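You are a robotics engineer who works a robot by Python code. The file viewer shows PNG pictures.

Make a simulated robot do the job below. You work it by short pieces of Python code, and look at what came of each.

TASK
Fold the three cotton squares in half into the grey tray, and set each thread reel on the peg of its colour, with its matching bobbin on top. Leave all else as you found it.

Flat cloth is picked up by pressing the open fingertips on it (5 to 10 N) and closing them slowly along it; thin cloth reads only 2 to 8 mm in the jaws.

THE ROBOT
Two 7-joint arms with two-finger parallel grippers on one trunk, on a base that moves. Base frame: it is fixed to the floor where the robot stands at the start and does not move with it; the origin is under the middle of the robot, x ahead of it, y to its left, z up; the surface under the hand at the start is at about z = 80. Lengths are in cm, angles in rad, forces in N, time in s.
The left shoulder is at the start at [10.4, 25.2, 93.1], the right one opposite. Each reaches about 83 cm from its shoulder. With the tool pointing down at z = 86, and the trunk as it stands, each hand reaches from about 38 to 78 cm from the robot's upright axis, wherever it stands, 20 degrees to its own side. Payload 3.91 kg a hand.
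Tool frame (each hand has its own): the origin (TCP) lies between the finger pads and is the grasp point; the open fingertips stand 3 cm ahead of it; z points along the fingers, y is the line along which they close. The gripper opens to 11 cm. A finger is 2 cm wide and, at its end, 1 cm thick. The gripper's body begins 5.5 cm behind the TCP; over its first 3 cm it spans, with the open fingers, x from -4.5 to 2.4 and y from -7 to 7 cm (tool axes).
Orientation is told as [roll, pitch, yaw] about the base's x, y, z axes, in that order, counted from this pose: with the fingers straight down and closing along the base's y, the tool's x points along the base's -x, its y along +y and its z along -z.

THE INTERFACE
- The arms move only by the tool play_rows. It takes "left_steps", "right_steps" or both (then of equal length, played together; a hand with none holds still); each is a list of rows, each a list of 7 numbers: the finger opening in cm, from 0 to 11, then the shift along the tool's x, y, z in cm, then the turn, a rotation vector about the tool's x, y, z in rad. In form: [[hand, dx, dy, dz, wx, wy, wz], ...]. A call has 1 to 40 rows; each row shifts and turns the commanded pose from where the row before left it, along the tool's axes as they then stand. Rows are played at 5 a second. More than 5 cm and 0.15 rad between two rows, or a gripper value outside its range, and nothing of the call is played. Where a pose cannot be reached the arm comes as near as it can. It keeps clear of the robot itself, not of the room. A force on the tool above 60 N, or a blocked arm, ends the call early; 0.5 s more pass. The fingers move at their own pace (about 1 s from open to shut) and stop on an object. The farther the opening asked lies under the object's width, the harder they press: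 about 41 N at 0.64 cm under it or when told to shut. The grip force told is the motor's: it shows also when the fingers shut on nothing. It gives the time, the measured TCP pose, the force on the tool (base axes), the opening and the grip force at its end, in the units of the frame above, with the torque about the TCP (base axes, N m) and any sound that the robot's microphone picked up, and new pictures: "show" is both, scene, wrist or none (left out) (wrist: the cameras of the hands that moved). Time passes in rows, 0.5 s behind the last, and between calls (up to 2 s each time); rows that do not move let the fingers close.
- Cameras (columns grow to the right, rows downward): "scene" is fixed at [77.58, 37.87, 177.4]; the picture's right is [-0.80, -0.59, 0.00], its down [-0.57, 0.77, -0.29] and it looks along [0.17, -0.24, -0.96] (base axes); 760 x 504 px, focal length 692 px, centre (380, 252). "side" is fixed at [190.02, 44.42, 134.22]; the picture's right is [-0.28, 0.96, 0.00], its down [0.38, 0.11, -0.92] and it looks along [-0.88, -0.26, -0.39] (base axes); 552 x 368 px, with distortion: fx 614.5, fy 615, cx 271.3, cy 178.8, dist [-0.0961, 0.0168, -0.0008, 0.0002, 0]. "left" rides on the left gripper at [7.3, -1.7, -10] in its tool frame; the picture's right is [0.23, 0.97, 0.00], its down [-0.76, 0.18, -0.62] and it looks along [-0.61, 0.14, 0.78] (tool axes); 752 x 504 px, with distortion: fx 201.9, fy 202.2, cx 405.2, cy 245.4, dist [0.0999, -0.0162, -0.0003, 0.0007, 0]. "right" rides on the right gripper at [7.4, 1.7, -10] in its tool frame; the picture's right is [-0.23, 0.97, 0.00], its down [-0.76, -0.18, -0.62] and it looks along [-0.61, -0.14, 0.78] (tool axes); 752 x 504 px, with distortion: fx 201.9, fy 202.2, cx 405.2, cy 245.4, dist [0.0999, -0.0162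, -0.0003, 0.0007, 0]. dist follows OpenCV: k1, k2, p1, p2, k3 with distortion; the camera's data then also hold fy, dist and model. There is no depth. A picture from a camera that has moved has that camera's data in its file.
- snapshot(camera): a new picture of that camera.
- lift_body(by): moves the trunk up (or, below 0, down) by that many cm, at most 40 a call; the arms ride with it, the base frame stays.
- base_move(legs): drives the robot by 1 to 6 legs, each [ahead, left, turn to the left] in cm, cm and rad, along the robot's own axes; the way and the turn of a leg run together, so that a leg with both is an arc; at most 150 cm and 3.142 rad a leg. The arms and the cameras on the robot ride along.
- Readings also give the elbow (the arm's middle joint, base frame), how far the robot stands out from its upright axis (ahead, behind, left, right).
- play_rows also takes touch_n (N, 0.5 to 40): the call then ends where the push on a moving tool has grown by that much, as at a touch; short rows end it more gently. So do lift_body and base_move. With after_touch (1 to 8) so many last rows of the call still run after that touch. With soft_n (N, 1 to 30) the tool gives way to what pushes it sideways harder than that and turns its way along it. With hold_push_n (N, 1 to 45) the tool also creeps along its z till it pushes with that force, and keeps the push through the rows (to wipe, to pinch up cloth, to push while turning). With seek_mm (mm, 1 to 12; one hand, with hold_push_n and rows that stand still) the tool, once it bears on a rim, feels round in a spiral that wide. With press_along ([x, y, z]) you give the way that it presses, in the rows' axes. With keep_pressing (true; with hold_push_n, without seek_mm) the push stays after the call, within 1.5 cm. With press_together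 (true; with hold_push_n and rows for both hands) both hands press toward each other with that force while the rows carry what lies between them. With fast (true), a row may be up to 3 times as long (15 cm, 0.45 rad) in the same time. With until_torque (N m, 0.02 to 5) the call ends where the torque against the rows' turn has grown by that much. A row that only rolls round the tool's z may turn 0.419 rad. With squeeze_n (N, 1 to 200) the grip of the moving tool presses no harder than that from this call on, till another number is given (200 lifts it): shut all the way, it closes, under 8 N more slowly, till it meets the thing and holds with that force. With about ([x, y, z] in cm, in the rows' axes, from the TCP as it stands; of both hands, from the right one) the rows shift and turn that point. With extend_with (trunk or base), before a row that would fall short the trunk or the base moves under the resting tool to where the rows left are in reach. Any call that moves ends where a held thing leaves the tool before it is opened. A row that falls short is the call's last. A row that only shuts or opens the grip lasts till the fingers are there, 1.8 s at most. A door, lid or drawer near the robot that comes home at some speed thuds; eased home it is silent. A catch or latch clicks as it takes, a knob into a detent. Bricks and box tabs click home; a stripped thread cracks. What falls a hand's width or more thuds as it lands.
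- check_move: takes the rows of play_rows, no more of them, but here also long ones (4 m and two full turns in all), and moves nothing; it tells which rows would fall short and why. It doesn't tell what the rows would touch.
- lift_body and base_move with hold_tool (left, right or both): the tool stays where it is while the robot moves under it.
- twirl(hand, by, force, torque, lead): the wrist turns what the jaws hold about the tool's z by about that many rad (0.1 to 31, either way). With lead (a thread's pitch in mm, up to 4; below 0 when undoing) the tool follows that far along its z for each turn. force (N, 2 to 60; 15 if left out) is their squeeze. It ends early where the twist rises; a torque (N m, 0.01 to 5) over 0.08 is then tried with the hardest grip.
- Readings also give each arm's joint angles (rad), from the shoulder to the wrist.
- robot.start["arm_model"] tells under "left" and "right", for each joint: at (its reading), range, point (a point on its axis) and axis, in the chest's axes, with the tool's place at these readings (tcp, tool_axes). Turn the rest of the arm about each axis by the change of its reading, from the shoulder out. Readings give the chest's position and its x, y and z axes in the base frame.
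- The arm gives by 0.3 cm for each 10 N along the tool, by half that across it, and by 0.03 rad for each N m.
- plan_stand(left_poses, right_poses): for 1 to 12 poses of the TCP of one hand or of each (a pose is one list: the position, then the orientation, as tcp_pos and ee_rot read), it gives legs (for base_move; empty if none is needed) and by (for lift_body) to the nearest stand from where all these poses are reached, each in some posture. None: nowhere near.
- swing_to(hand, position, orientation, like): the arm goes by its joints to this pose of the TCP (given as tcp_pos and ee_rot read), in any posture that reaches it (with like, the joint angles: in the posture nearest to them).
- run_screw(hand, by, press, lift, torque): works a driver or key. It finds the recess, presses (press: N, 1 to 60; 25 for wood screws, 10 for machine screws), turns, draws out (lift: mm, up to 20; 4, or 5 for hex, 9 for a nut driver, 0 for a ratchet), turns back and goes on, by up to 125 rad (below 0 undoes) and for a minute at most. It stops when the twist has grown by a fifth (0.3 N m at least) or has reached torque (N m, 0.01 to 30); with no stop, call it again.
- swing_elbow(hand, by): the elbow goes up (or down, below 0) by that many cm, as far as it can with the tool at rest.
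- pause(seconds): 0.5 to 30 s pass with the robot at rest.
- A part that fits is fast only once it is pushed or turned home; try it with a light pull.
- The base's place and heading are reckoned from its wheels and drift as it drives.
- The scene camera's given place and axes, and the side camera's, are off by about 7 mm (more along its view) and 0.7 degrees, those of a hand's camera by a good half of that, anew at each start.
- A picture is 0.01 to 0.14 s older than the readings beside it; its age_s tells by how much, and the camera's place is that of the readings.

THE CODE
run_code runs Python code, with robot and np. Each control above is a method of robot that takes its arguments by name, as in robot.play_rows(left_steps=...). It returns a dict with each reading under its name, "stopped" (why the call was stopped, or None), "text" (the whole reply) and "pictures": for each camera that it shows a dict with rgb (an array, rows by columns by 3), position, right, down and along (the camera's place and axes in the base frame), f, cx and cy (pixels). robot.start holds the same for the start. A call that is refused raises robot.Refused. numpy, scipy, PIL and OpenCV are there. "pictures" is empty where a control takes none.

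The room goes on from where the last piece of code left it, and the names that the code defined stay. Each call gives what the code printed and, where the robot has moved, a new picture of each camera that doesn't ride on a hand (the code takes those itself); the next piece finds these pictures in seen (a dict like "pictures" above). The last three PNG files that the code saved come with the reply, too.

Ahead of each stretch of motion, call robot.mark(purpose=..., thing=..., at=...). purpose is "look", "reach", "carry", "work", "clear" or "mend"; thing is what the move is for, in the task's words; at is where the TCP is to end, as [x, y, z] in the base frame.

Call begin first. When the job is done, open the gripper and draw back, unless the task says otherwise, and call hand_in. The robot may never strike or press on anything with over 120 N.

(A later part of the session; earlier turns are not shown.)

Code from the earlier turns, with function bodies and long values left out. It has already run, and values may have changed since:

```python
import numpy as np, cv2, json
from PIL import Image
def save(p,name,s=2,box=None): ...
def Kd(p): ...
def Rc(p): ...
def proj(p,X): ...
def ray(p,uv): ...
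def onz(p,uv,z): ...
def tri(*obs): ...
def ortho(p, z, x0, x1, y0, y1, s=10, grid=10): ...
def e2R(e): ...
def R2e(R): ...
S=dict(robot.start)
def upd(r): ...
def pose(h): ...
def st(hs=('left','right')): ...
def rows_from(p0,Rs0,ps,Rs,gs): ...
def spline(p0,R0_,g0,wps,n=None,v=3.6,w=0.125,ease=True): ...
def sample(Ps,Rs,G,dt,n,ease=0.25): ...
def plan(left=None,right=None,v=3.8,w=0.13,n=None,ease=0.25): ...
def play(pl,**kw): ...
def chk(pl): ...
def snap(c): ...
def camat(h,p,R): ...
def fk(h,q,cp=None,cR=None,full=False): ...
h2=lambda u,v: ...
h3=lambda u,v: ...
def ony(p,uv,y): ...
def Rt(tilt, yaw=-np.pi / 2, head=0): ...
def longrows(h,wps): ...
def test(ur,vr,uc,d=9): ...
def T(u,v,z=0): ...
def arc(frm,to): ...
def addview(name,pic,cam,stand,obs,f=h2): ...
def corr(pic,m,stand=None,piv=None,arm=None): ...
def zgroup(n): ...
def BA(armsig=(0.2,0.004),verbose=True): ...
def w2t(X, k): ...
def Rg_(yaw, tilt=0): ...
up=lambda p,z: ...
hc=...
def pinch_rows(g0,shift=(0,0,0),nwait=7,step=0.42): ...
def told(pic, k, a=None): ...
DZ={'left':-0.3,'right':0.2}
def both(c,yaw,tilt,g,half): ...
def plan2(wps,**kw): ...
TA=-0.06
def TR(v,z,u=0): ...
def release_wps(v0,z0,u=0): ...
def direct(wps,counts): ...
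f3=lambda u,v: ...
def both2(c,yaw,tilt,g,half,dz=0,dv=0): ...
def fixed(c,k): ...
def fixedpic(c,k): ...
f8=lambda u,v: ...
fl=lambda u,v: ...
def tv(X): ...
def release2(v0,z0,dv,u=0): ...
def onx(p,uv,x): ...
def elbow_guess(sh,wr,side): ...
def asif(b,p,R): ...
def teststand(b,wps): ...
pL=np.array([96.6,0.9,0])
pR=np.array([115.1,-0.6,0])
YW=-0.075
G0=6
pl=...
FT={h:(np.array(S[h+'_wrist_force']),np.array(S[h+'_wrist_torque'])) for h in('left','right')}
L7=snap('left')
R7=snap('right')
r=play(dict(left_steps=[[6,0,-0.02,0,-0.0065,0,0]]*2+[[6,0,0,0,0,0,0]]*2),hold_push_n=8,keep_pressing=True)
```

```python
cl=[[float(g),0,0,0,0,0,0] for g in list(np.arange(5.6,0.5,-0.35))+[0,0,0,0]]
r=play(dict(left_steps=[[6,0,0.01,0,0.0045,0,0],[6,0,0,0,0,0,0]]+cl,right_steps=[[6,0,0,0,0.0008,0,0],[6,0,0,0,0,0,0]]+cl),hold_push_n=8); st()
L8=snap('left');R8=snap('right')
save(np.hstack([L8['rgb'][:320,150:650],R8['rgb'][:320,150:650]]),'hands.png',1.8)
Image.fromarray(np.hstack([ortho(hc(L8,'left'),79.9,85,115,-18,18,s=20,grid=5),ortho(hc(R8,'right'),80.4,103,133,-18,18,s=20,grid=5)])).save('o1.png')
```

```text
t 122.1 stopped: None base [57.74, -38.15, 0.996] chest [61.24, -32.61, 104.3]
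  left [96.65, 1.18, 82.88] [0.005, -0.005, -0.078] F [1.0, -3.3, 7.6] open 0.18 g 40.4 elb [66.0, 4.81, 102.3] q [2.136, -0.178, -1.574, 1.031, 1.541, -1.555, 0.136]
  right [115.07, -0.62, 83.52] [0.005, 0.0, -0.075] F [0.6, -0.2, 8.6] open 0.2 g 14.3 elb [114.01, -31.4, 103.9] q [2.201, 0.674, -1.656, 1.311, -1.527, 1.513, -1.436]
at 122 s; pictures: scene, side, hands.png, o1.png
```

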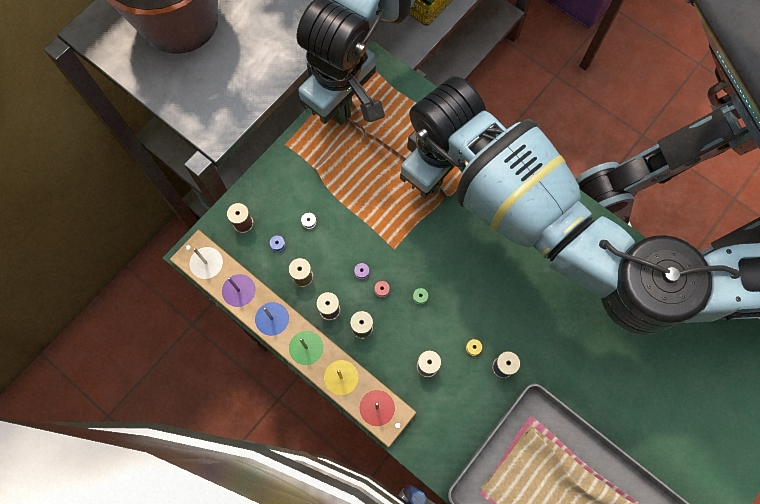

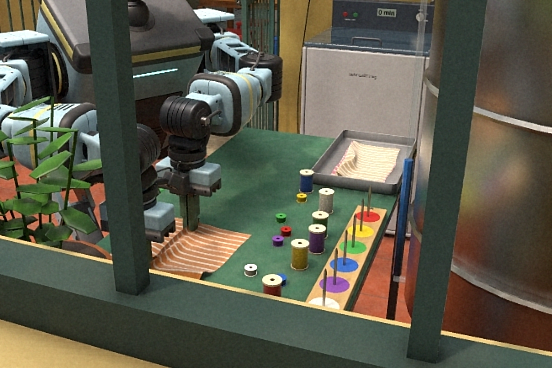

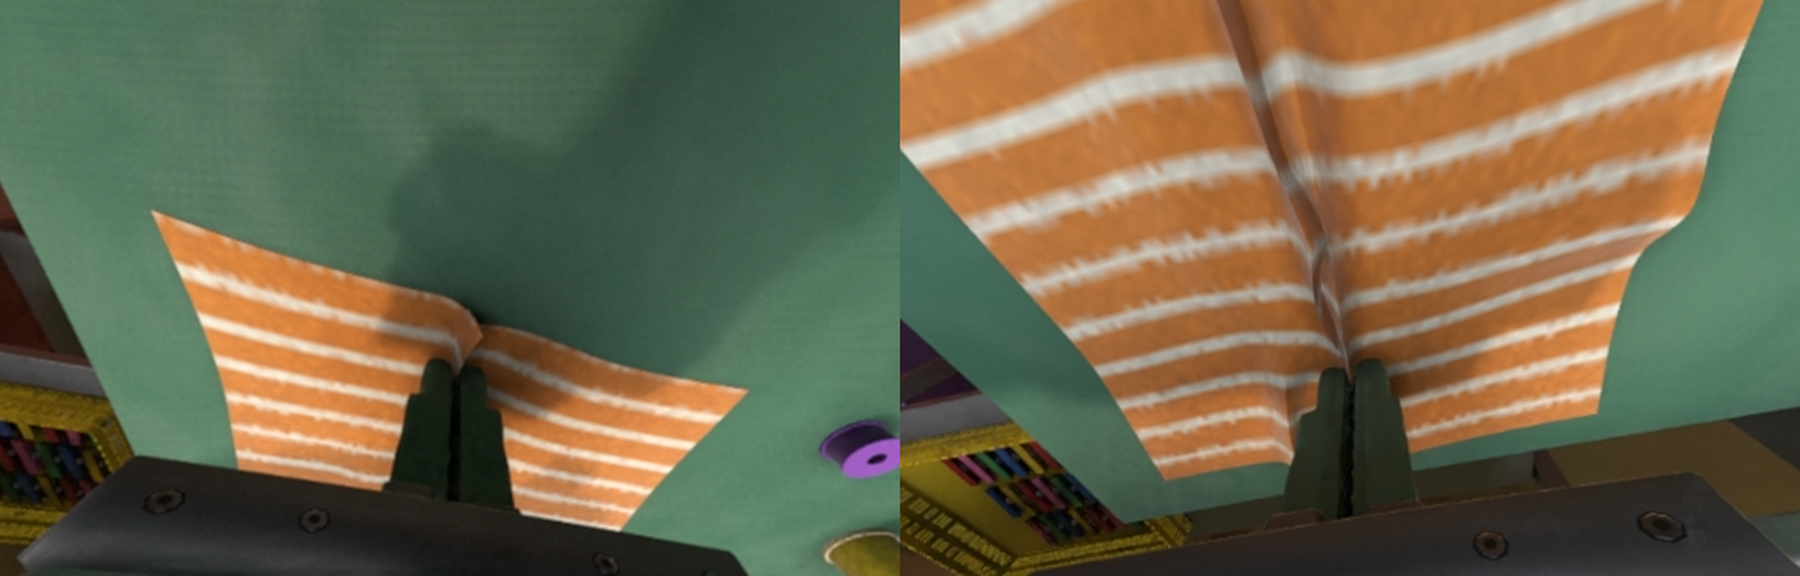

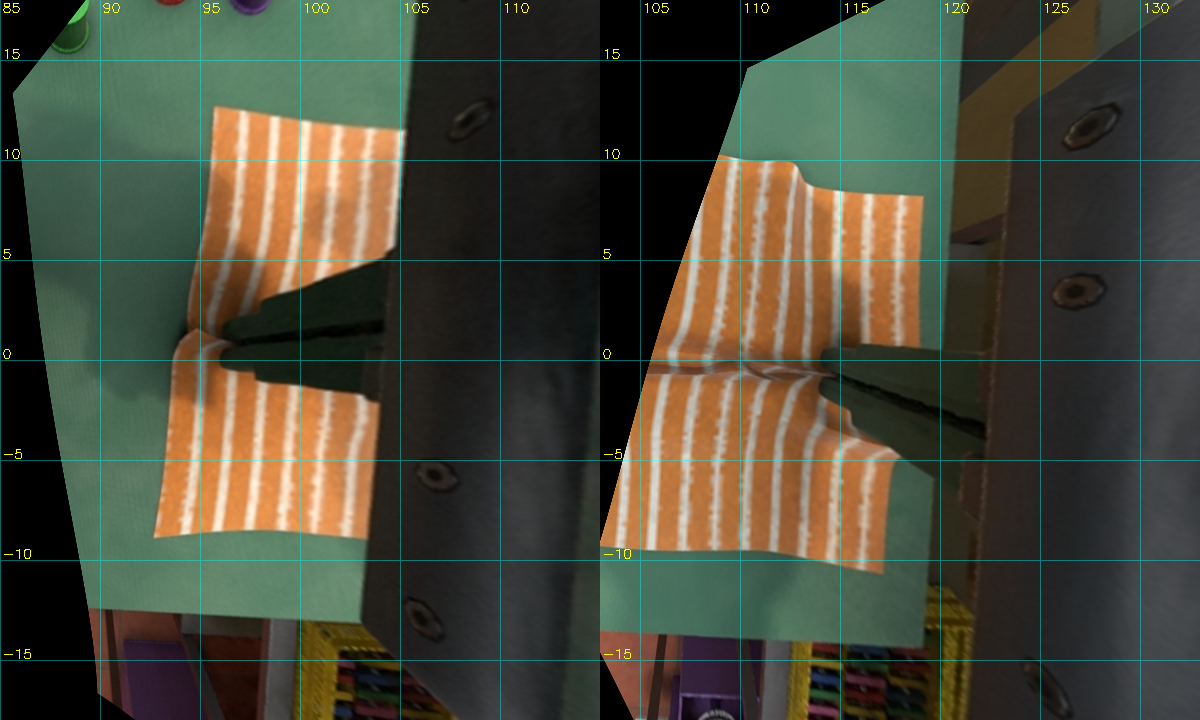

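```python
HALF=9.25
pl=plan2([both2([105.8,0.3,85],YW,0,0,HALF,-0.3),both2([104.5,0.3,93],YW-0.03,0,0,HALF,-0.8),both2([96,2,97.5],-0.28,0.03,0,HALF,-0.8),both2([83,3.5,97.5],-0.567,0.05,0,HALF,-0.8)],v=2.2)
r=chk(pl)
if 'every row' in r['text']:
    robot.mark(purpose='carry',thing='orange cotton square',at=[68,10,100])
    play(pl); st()
    s1=snap('side')
    if not S['stopped'] and min(S['left_opening'],S['right_opening'])>0.1:
        upd(robot.base_move(legs=[[0,0,0.51]])); st()
    L5=snap('left');R5=snap('right')
    save(np.hstack([L5['rgb'][:320,200:700],R5['rgb'][:320,200:700]]),'hands.png',1.8); save(np.hstack([s1['rgb'][60:200,160:300],snap('side')['rgb'][60:200,240:400]]),'side.png',6)
    Image.fromarray(np.hstack([ortho(hc(L5,'left'),83.0,32,76,10,42,s=20,grid=2),ortho(hc(R5,'right'),83.4,52,90,10,42,s=20,grid=2)])).save('o1.png')
```

```text
20 rows: every row is in reach
t 126.5 stopped: None base [57.73, -38.14, 0.996] chest [61.28, -32.52, 104.16]
  left [75.14, 8.38, 100.26] [0.052, 0.009, -0.562] F [0.3, -0.3, 0.2] open 0.18 g 41.3 elb [45.6, 14.41, 112.0] q [2.452, 0.504, -1.438, 1.782, 1.826, -1.773, -0.244]
  right [90.76, -1.44, 99.87] [0.042, 0.0, -0.565] F [0.2, 0.1, -0.2] open 0.2 g 14.5 elb [109.0, -26.18, 113.83] q [2.512, 0.438, -1.527, 1.735, -1.269, 1.693, -0.26]
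t 128.5 stopped: None base [57.82, -38.0, 1.495] chest [58.26, -31.47, 104.17]
  left [50.75, 11.1, 100.28] [0.052, 0.009, -0.063] F [0.4, -0.1, 0.3] open 0.18 g 40.9 elb [21.9, 2.1, 112.1] q [2.452, 0.504, -1.438, 1.78, 1.826, -1.773, -0.246]
  right [69.23, 9.92, 99.85] [0.04, 0.0, -0.065] F [0.1, 0.2, -0.2] open 0.2 g 14.3 elb [97.0, -2.99, 113.81] q [2.512, 0.438, -1.527, 1.733, -1.269, 1.693, -0.26]
at 129 s; pictures: scene, side, hands.png, side.png, o1.png
```

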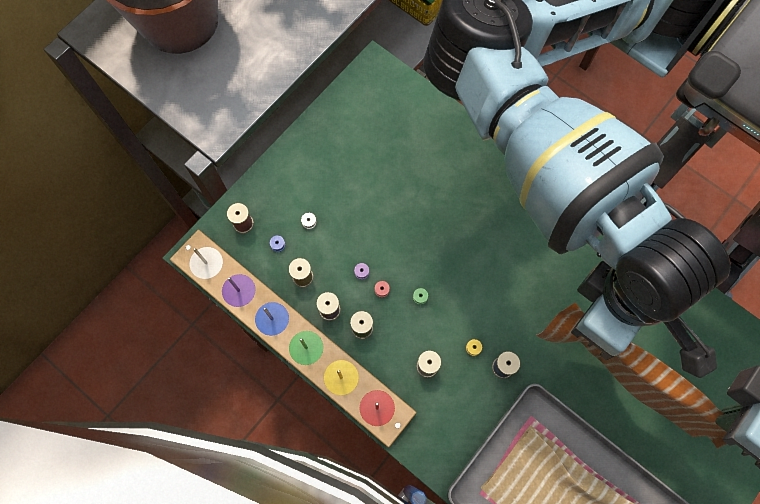

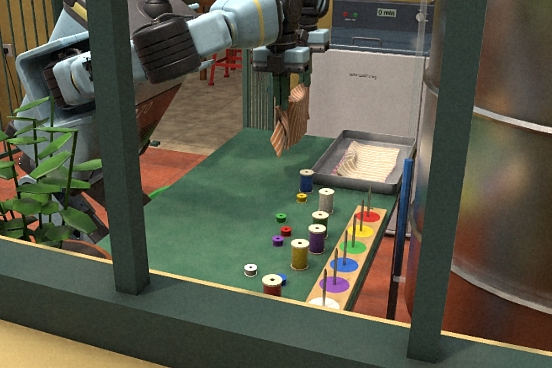

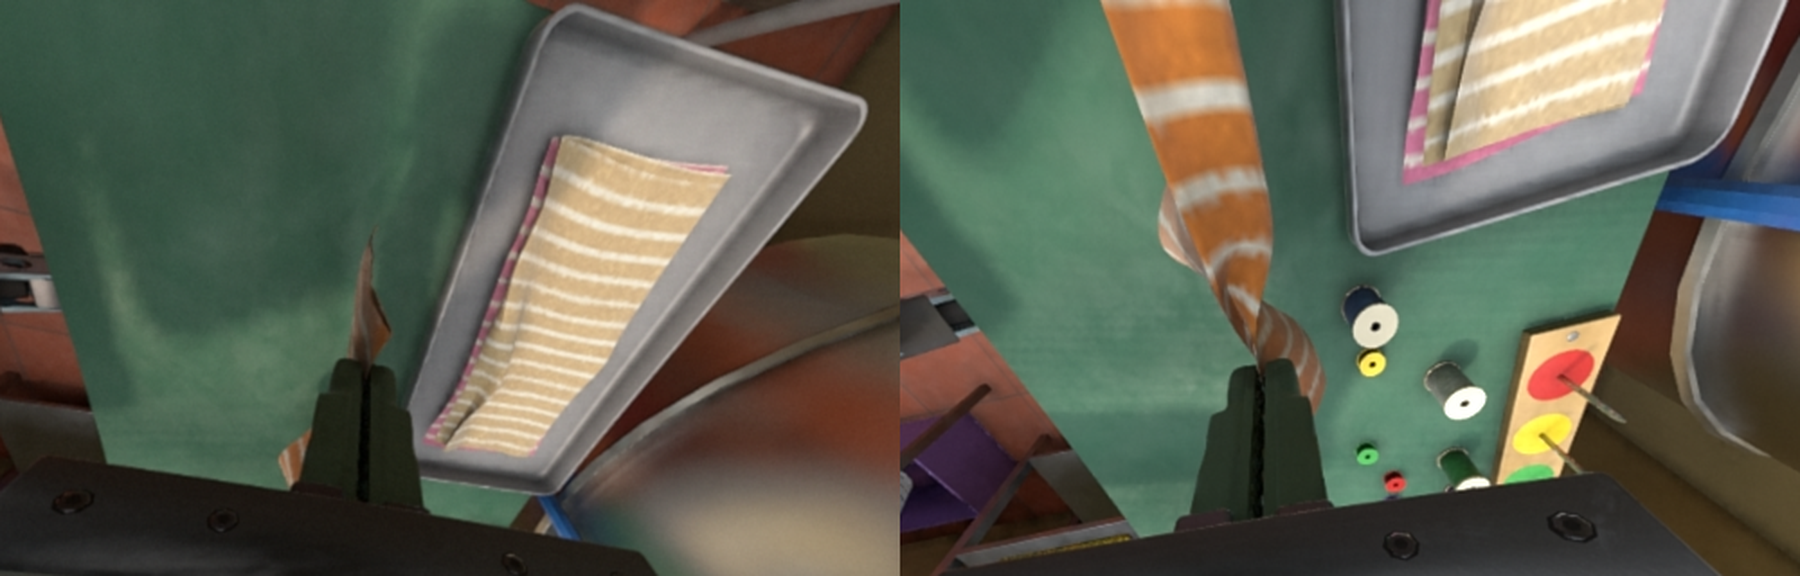

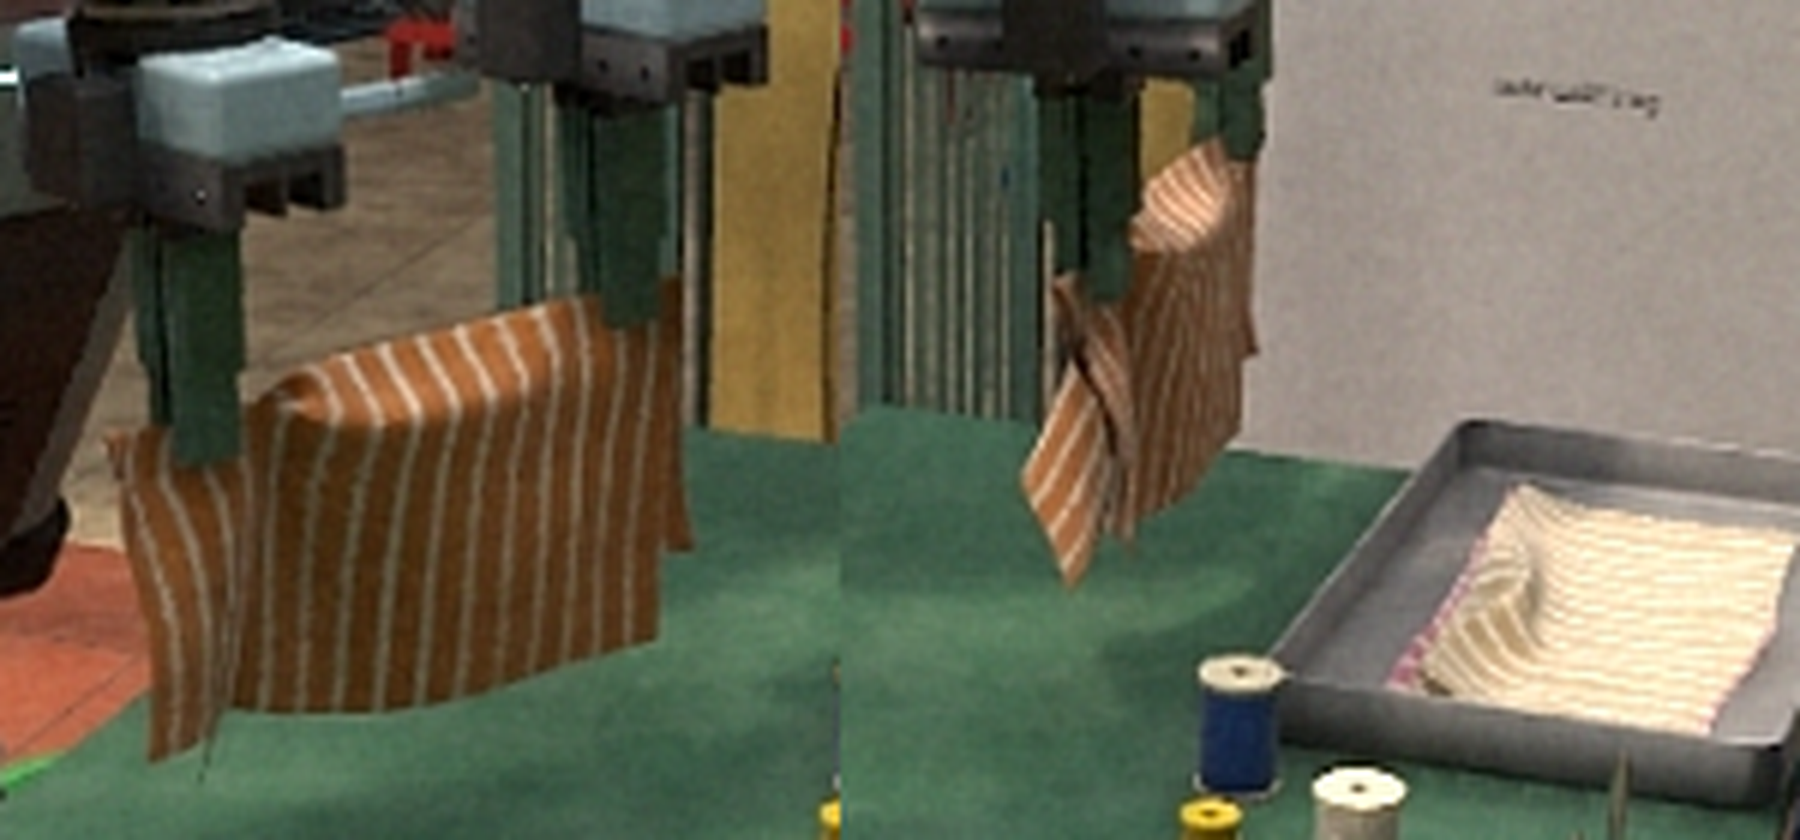

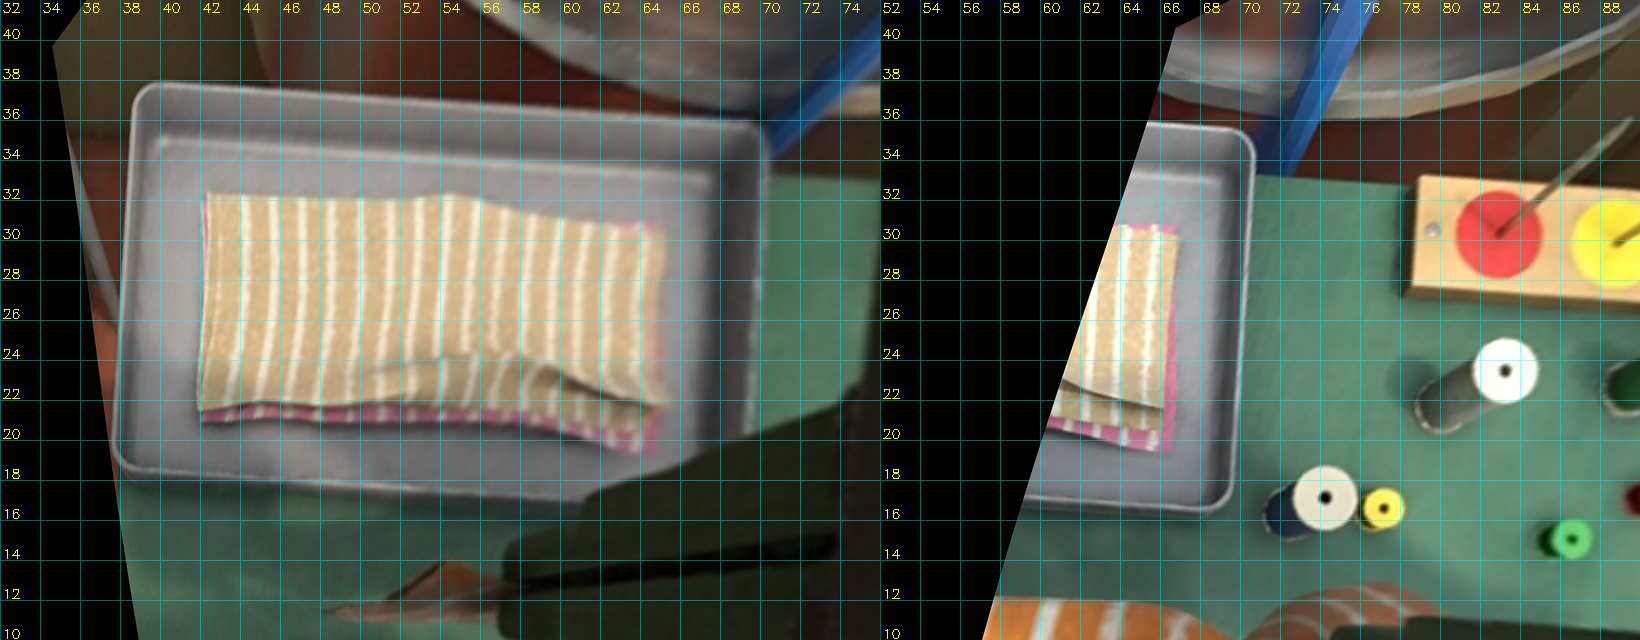

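```python
save(np.mean([snap('scene')['rgb'] for i in range(3)],0),'scene.png',7,(520,280,760,470))
save(np.mean([snap('side')['rgb'] for i in range(3)],0),'side.png',12,(250,70,330,170))
```

```text
at 129 s; pictures: scene.png, side.png
```

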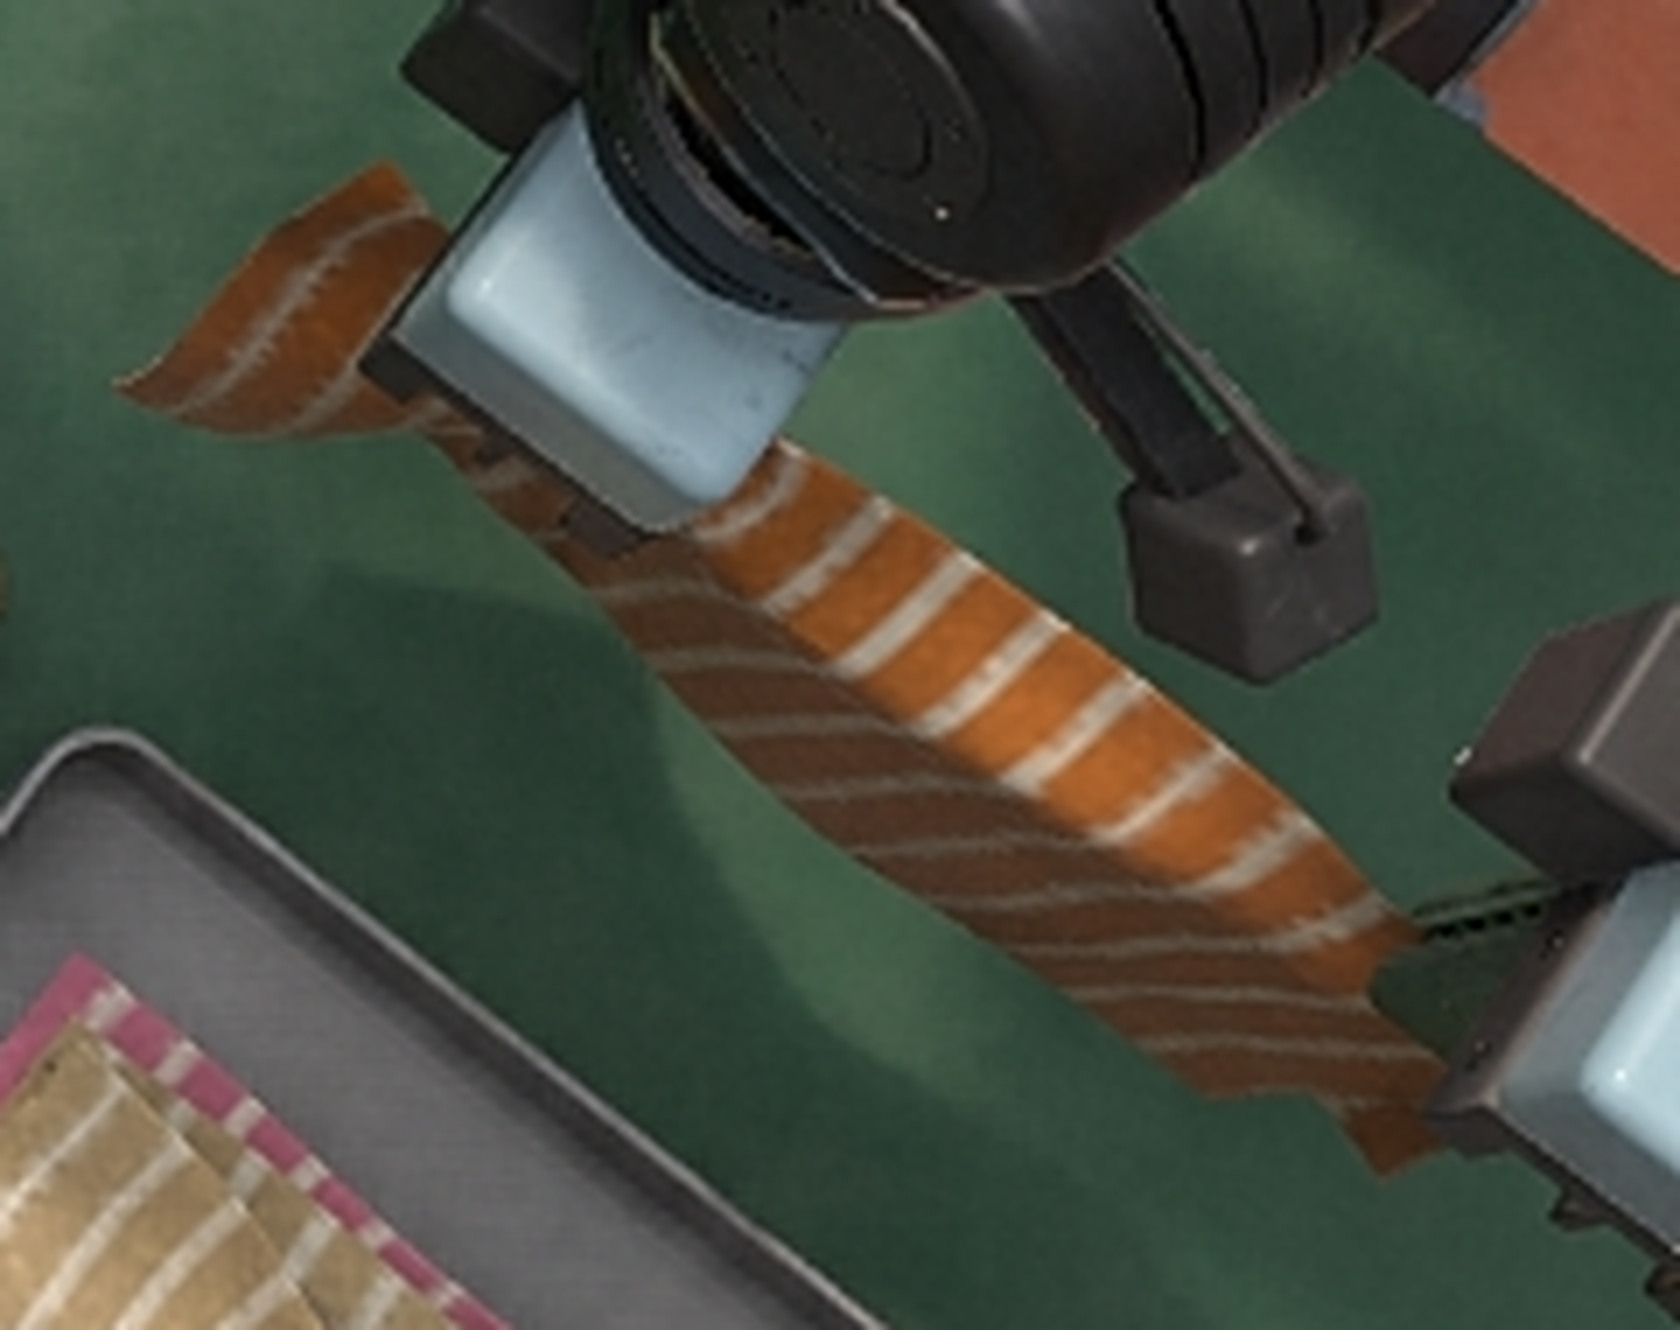

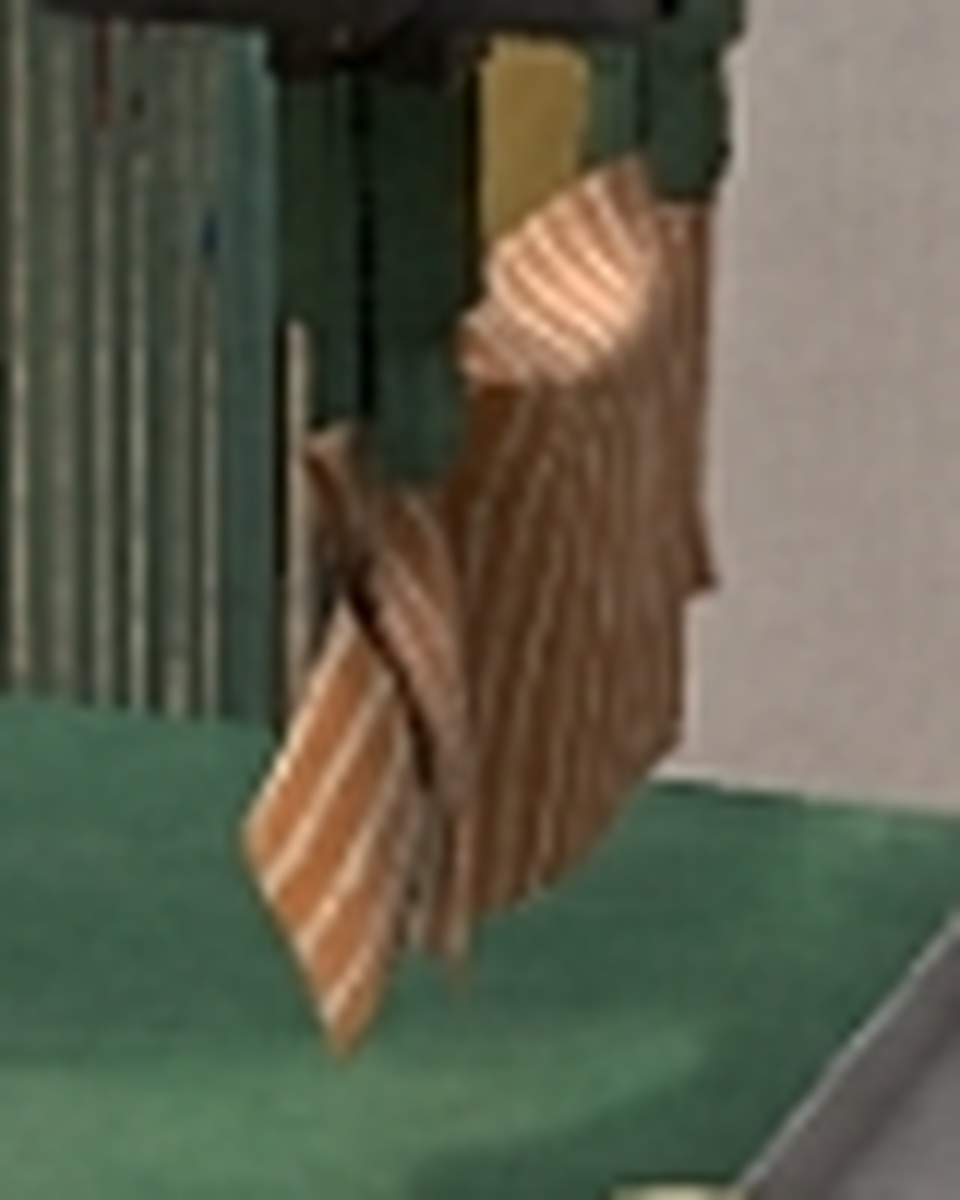

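```python
TC=np.array([53.9,27.1,0]); HALF=9.35
pl1=plan2([both2(TR(-3,96.8),TA,0.2,0,HALF,-0.8),both2(TR(4,95.5),TA,0.33,0,HALF,-0.8),both2(TR(6.6,92.7),TA,0.4,0,HALF,-0.8,0.4)],v=2.2,ease=0.35)
r=chk(pl1)
if 'every row' in r['text']:
    robot.mark(purpose='carry',thing='orange cotton square',at=list(both2(TR(-4.8,83.5),TA,0.6,0,HALF,0,0.6)['right'][0]))
    play(pl1); st()
    pl2=plan2([both2(TR(4.2,90.2),TA,0.45,0,HALF,-0.7,0.4),both2(TR(-1.3,86.6),TA,0.55,0,HALF,-0.4,0.5),both2(TR(-4.8,83.6),TA,0.6,0,HALF,0,0.6)],v=1.2)
    r=chk(pl2)
    s1=snap('side')
    if 'every row' in r['text']:
        play(pl2); st()
    L5=snap('left');R5=snap('right')
    save(np.hstack([L5['rgb'][:320,250:620],R5['rgb'][:320,250:620]]),'hands.png',2.4); save(np.hstack([s1['rgb'][90:200,300:430],snap('side')['rgb'][90:200,300:430]]),'side.png',7)
    save(snap('scene'),'scene.png',7,(440,370,660,504))
```

```text
14 rows: every row is in reach
t 131.9 stopped: None base [57.81, -38.01, 1.497] chest [58.24, -31.39, 103.79]
  left [44.79, 32.89, 95.58] [0.394, 0.0, -0.063] F [0.4, -0.3, 0.2] open 0.18 g 40.9 elb [23.38, 3.5, 108.19] q [2.344, 0.461, -1.543, 1.236, 1.403, -1.442, -0.778]
  right [63.5, 32.16, 95.25] [0.4, 0.002, -0.057] F [-0.2, 0.0, -0.2] open 0.2 g 14.3 elb [82.7, 1.09, 109.61] q [2.386, -0.007, -1.653, 0.852, -1.651, 1.384, -0.712]
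15 rows: every row is in reach
t 135.6 stopped: None base [57.81, -38.0, 1.497] chest [58.22, -31.52, 104.38]
  left [44.24, 20.9, 85.68] [0.602, 0.0, -0.059] F [0.4, -0.1, 0.3] open 0.18 g 40.9 elb [14.58, -0.28, 103.5] q [2.18, 0.75, -1.651, 2.002, 0.967, -1.342, -0.218]
  right [62.79, 20.35, 86.3] [0.599, -0.005, -0.061] F [-0.3, 0.0, -0.1] open 0.2 g 14.1 elb [90.7, 0.51, 108.88] q [2.358, 0.234, -1.84, 1.709, -2.026, 1.29, 0.012]
at 136 s; pictures: scene, side, hands.png, side.png, scene.png
```

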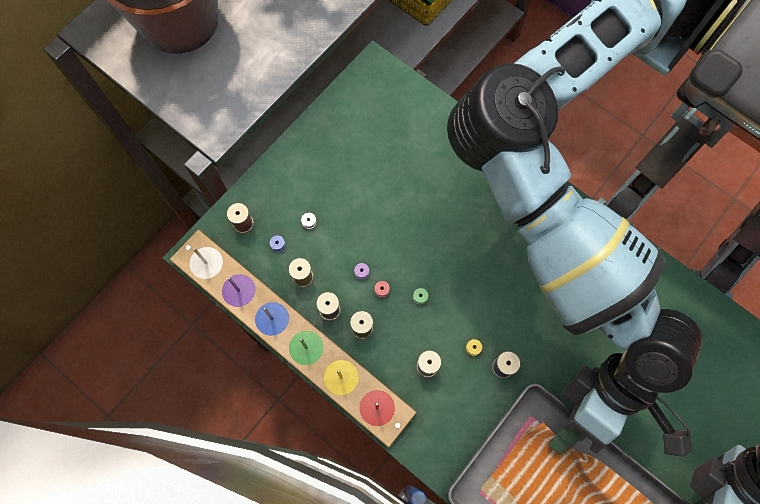

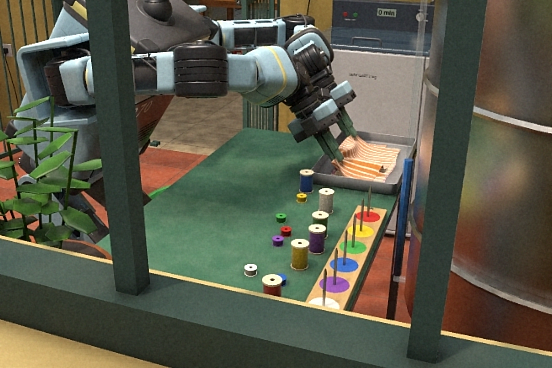

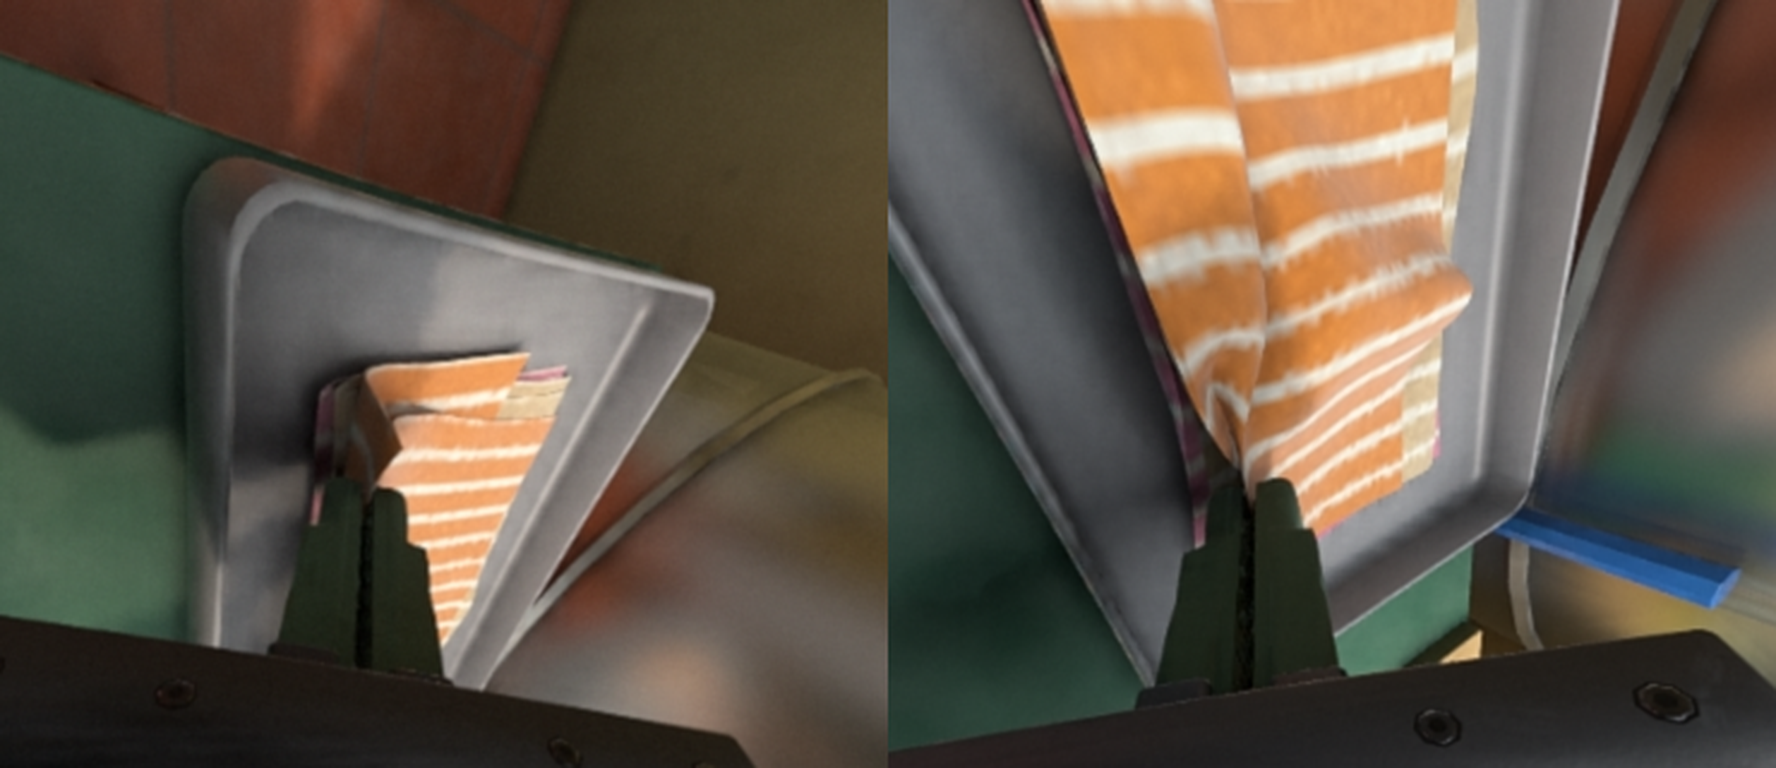

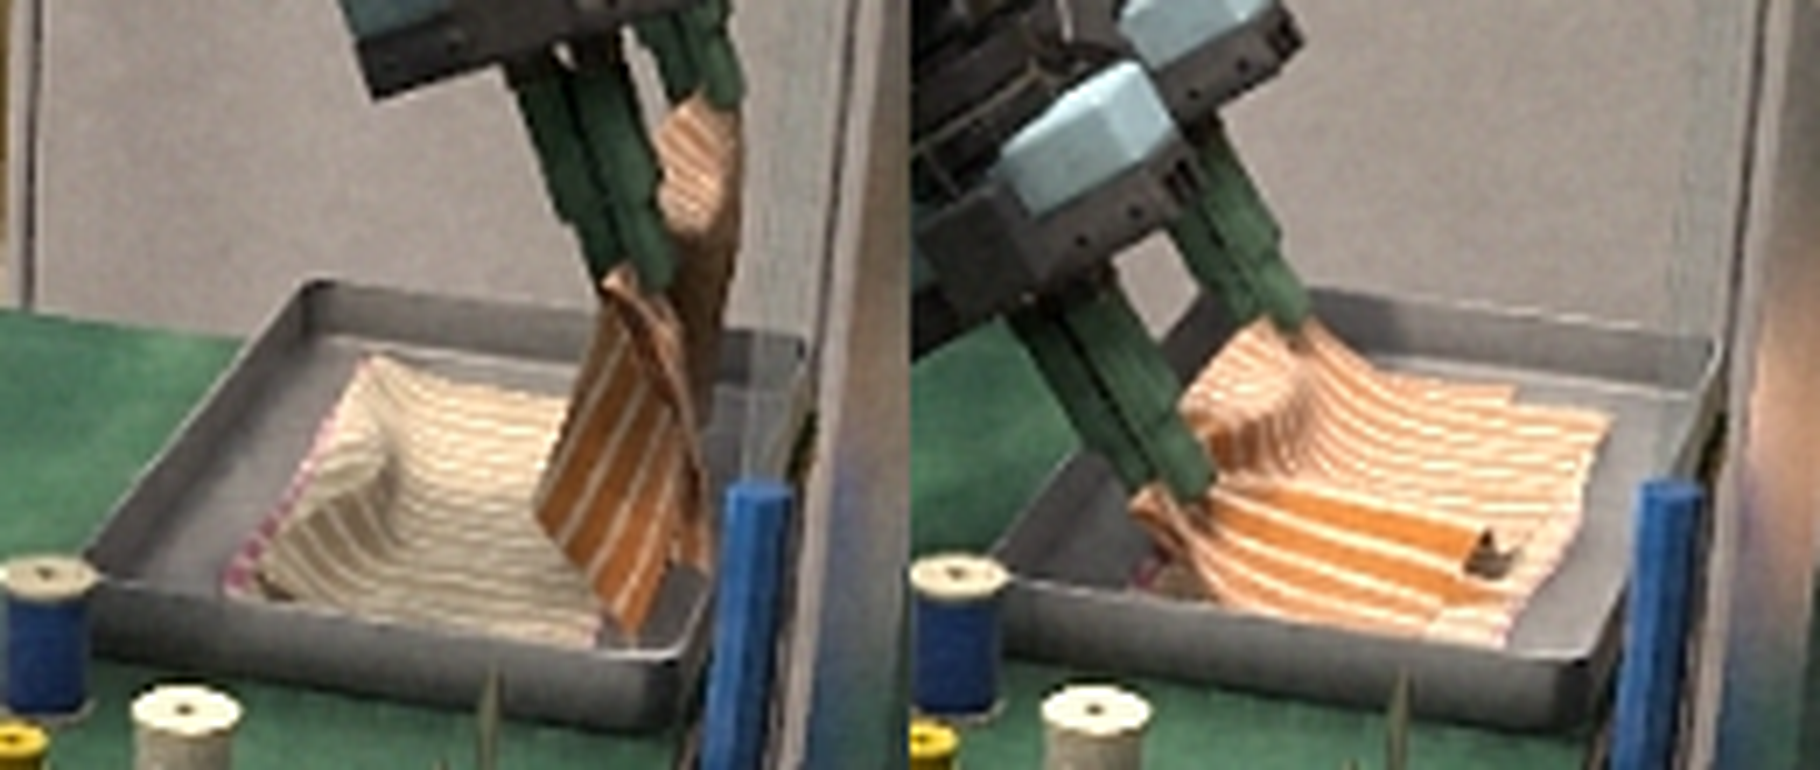

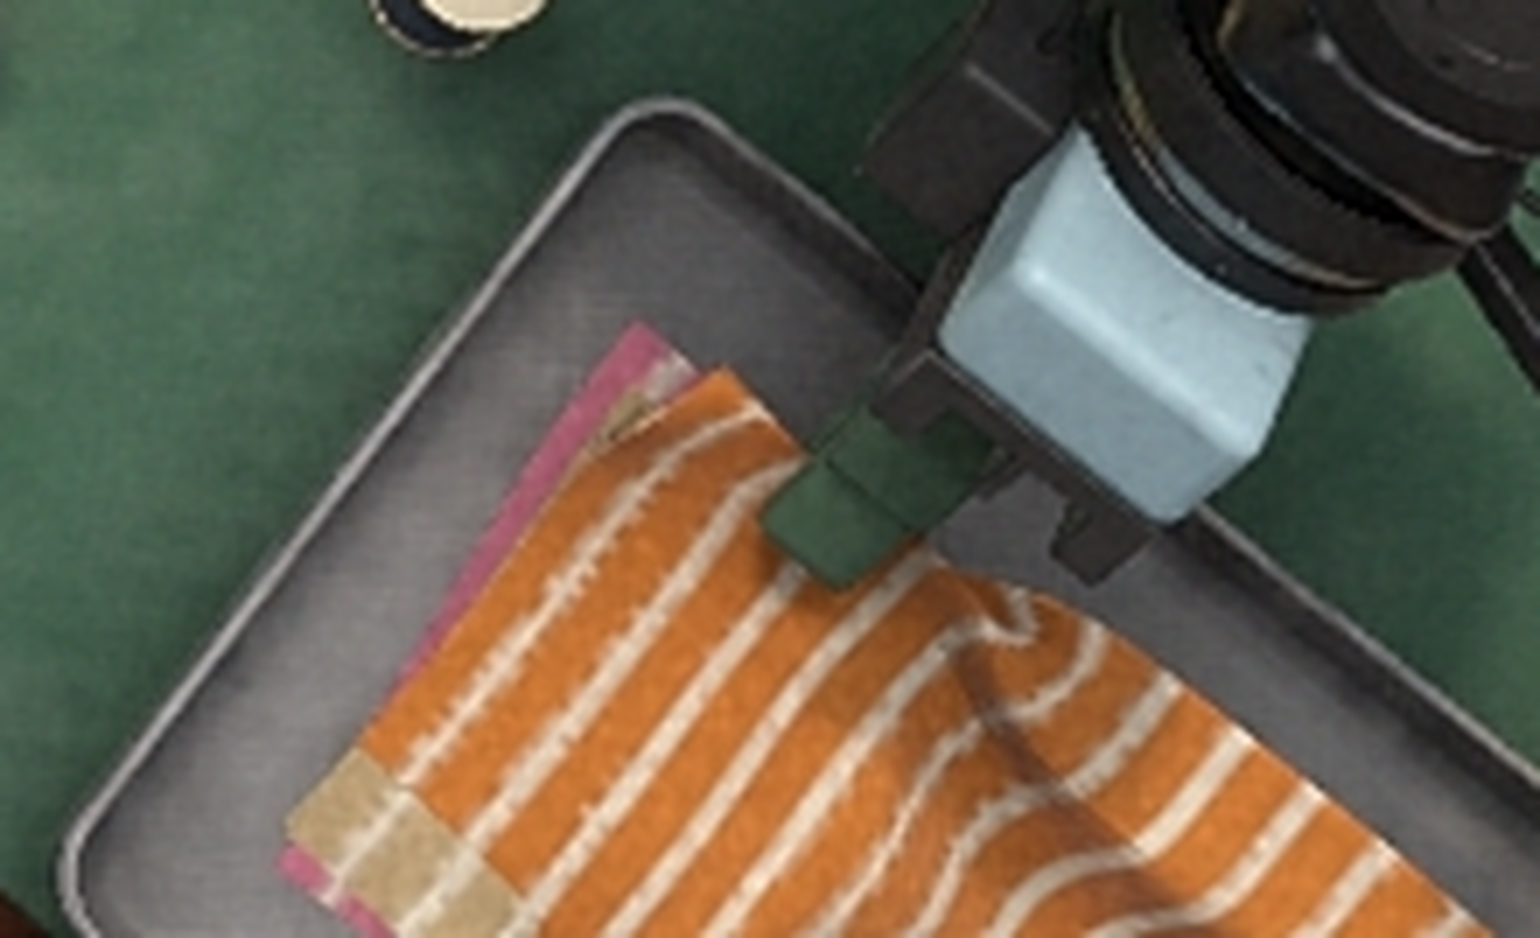

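```python
fh=lambda u,v:(250+u/2.4-0.29,v/2.4-0.29)
c=hc(L5,'left')
print('bottom corner',tv(onz(c,fh(529,353),80.4)),'top corner',tv(onz(c,fh(553,418),80.7)),'tan',tv(onz(c,fh(568,378),80.5)))
print('right top corner',tv(onz(hc(R5,'right'),fh(1402-888,488),81.3)),'tan',tv(onz(hc(R5,'right'),fh(1432-888,470),81.1)))
def tipL(u,v,z,tilt,g): 
    R=Rg_(TA,tilt); return {'left':(TR(v,z,u)-3*R[:,2]+[0,0,DZ['left']],R,g)}
w=[tipL(-9.35,-5.3,83.3,0.6,0),tipL(-9.35,-5.5,83.4,0.6,1.8),tipL(-9.35,-6.4,84.1,0.6,2.0),tipL(-9.35,-8,86.6,0.5,2.0),tipL(-9,-3,87.6,0.3,0.6),tipL(-8.6,1.6,85,0.15,0)]
pl=direct(w,[1,3,2,2,3,3]); r=chk(pl)
if 'every row' in r['text']:
    robot.mark(purpose='mend',thing='orange cotton square',at=list(w[-1]['left'][0]))
    play(pl); st()
    L6=snap('left');R6=snap('right')
    save(np.hstack([L6['rgb'][:320,250:620],R6['rgb'][:320,250:620]]),'hands.png',2.4); save(snap('side'),'side.png',9,(300,110,430,200))
    im=ortho(hc(L6,'left'),80.6,34,62,16,40,s=40,grid=2); Image.fromarray(im).save('o1.png')
```

```text
bottom corner [-13.03   3.01  80.4 ] top corner [-10.63   5.96  80.7 ] tan [-12.22   6.    80.5 ]
right top corner [13.18  3.79 81.3 ] tan [13.35  5.83 81.1 ]
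14 rows: every row is in reach
t 139.3 stopped: None base [57.82, -38.0, 1.497] chest [58.21, -31.55, 104.53]
  left [45.36, 28.7, 87.65] [0.152, 0.0, -0.058] F [0.4, -0.8, 0.0] open 0.0 g 29.4 elb [23.6, 3.91, 105.0] q [2.21, 0.454, -1.559, 1.257, 1.491, -1.513, -0.752]
  right [62.76, 20.35, 86.32] [0.599, -0.005, -0.061] F [-0.2, -0.2, -0.2] open 0.2 g 13.5 elb [90.68, 0.49, 109.02] q [2.354, 0.232, -1.841, 1.707, -2.028, 1.288, 0.012]
at 139 s; pictures: scene, side, hands.png, side.png, o1.png
```

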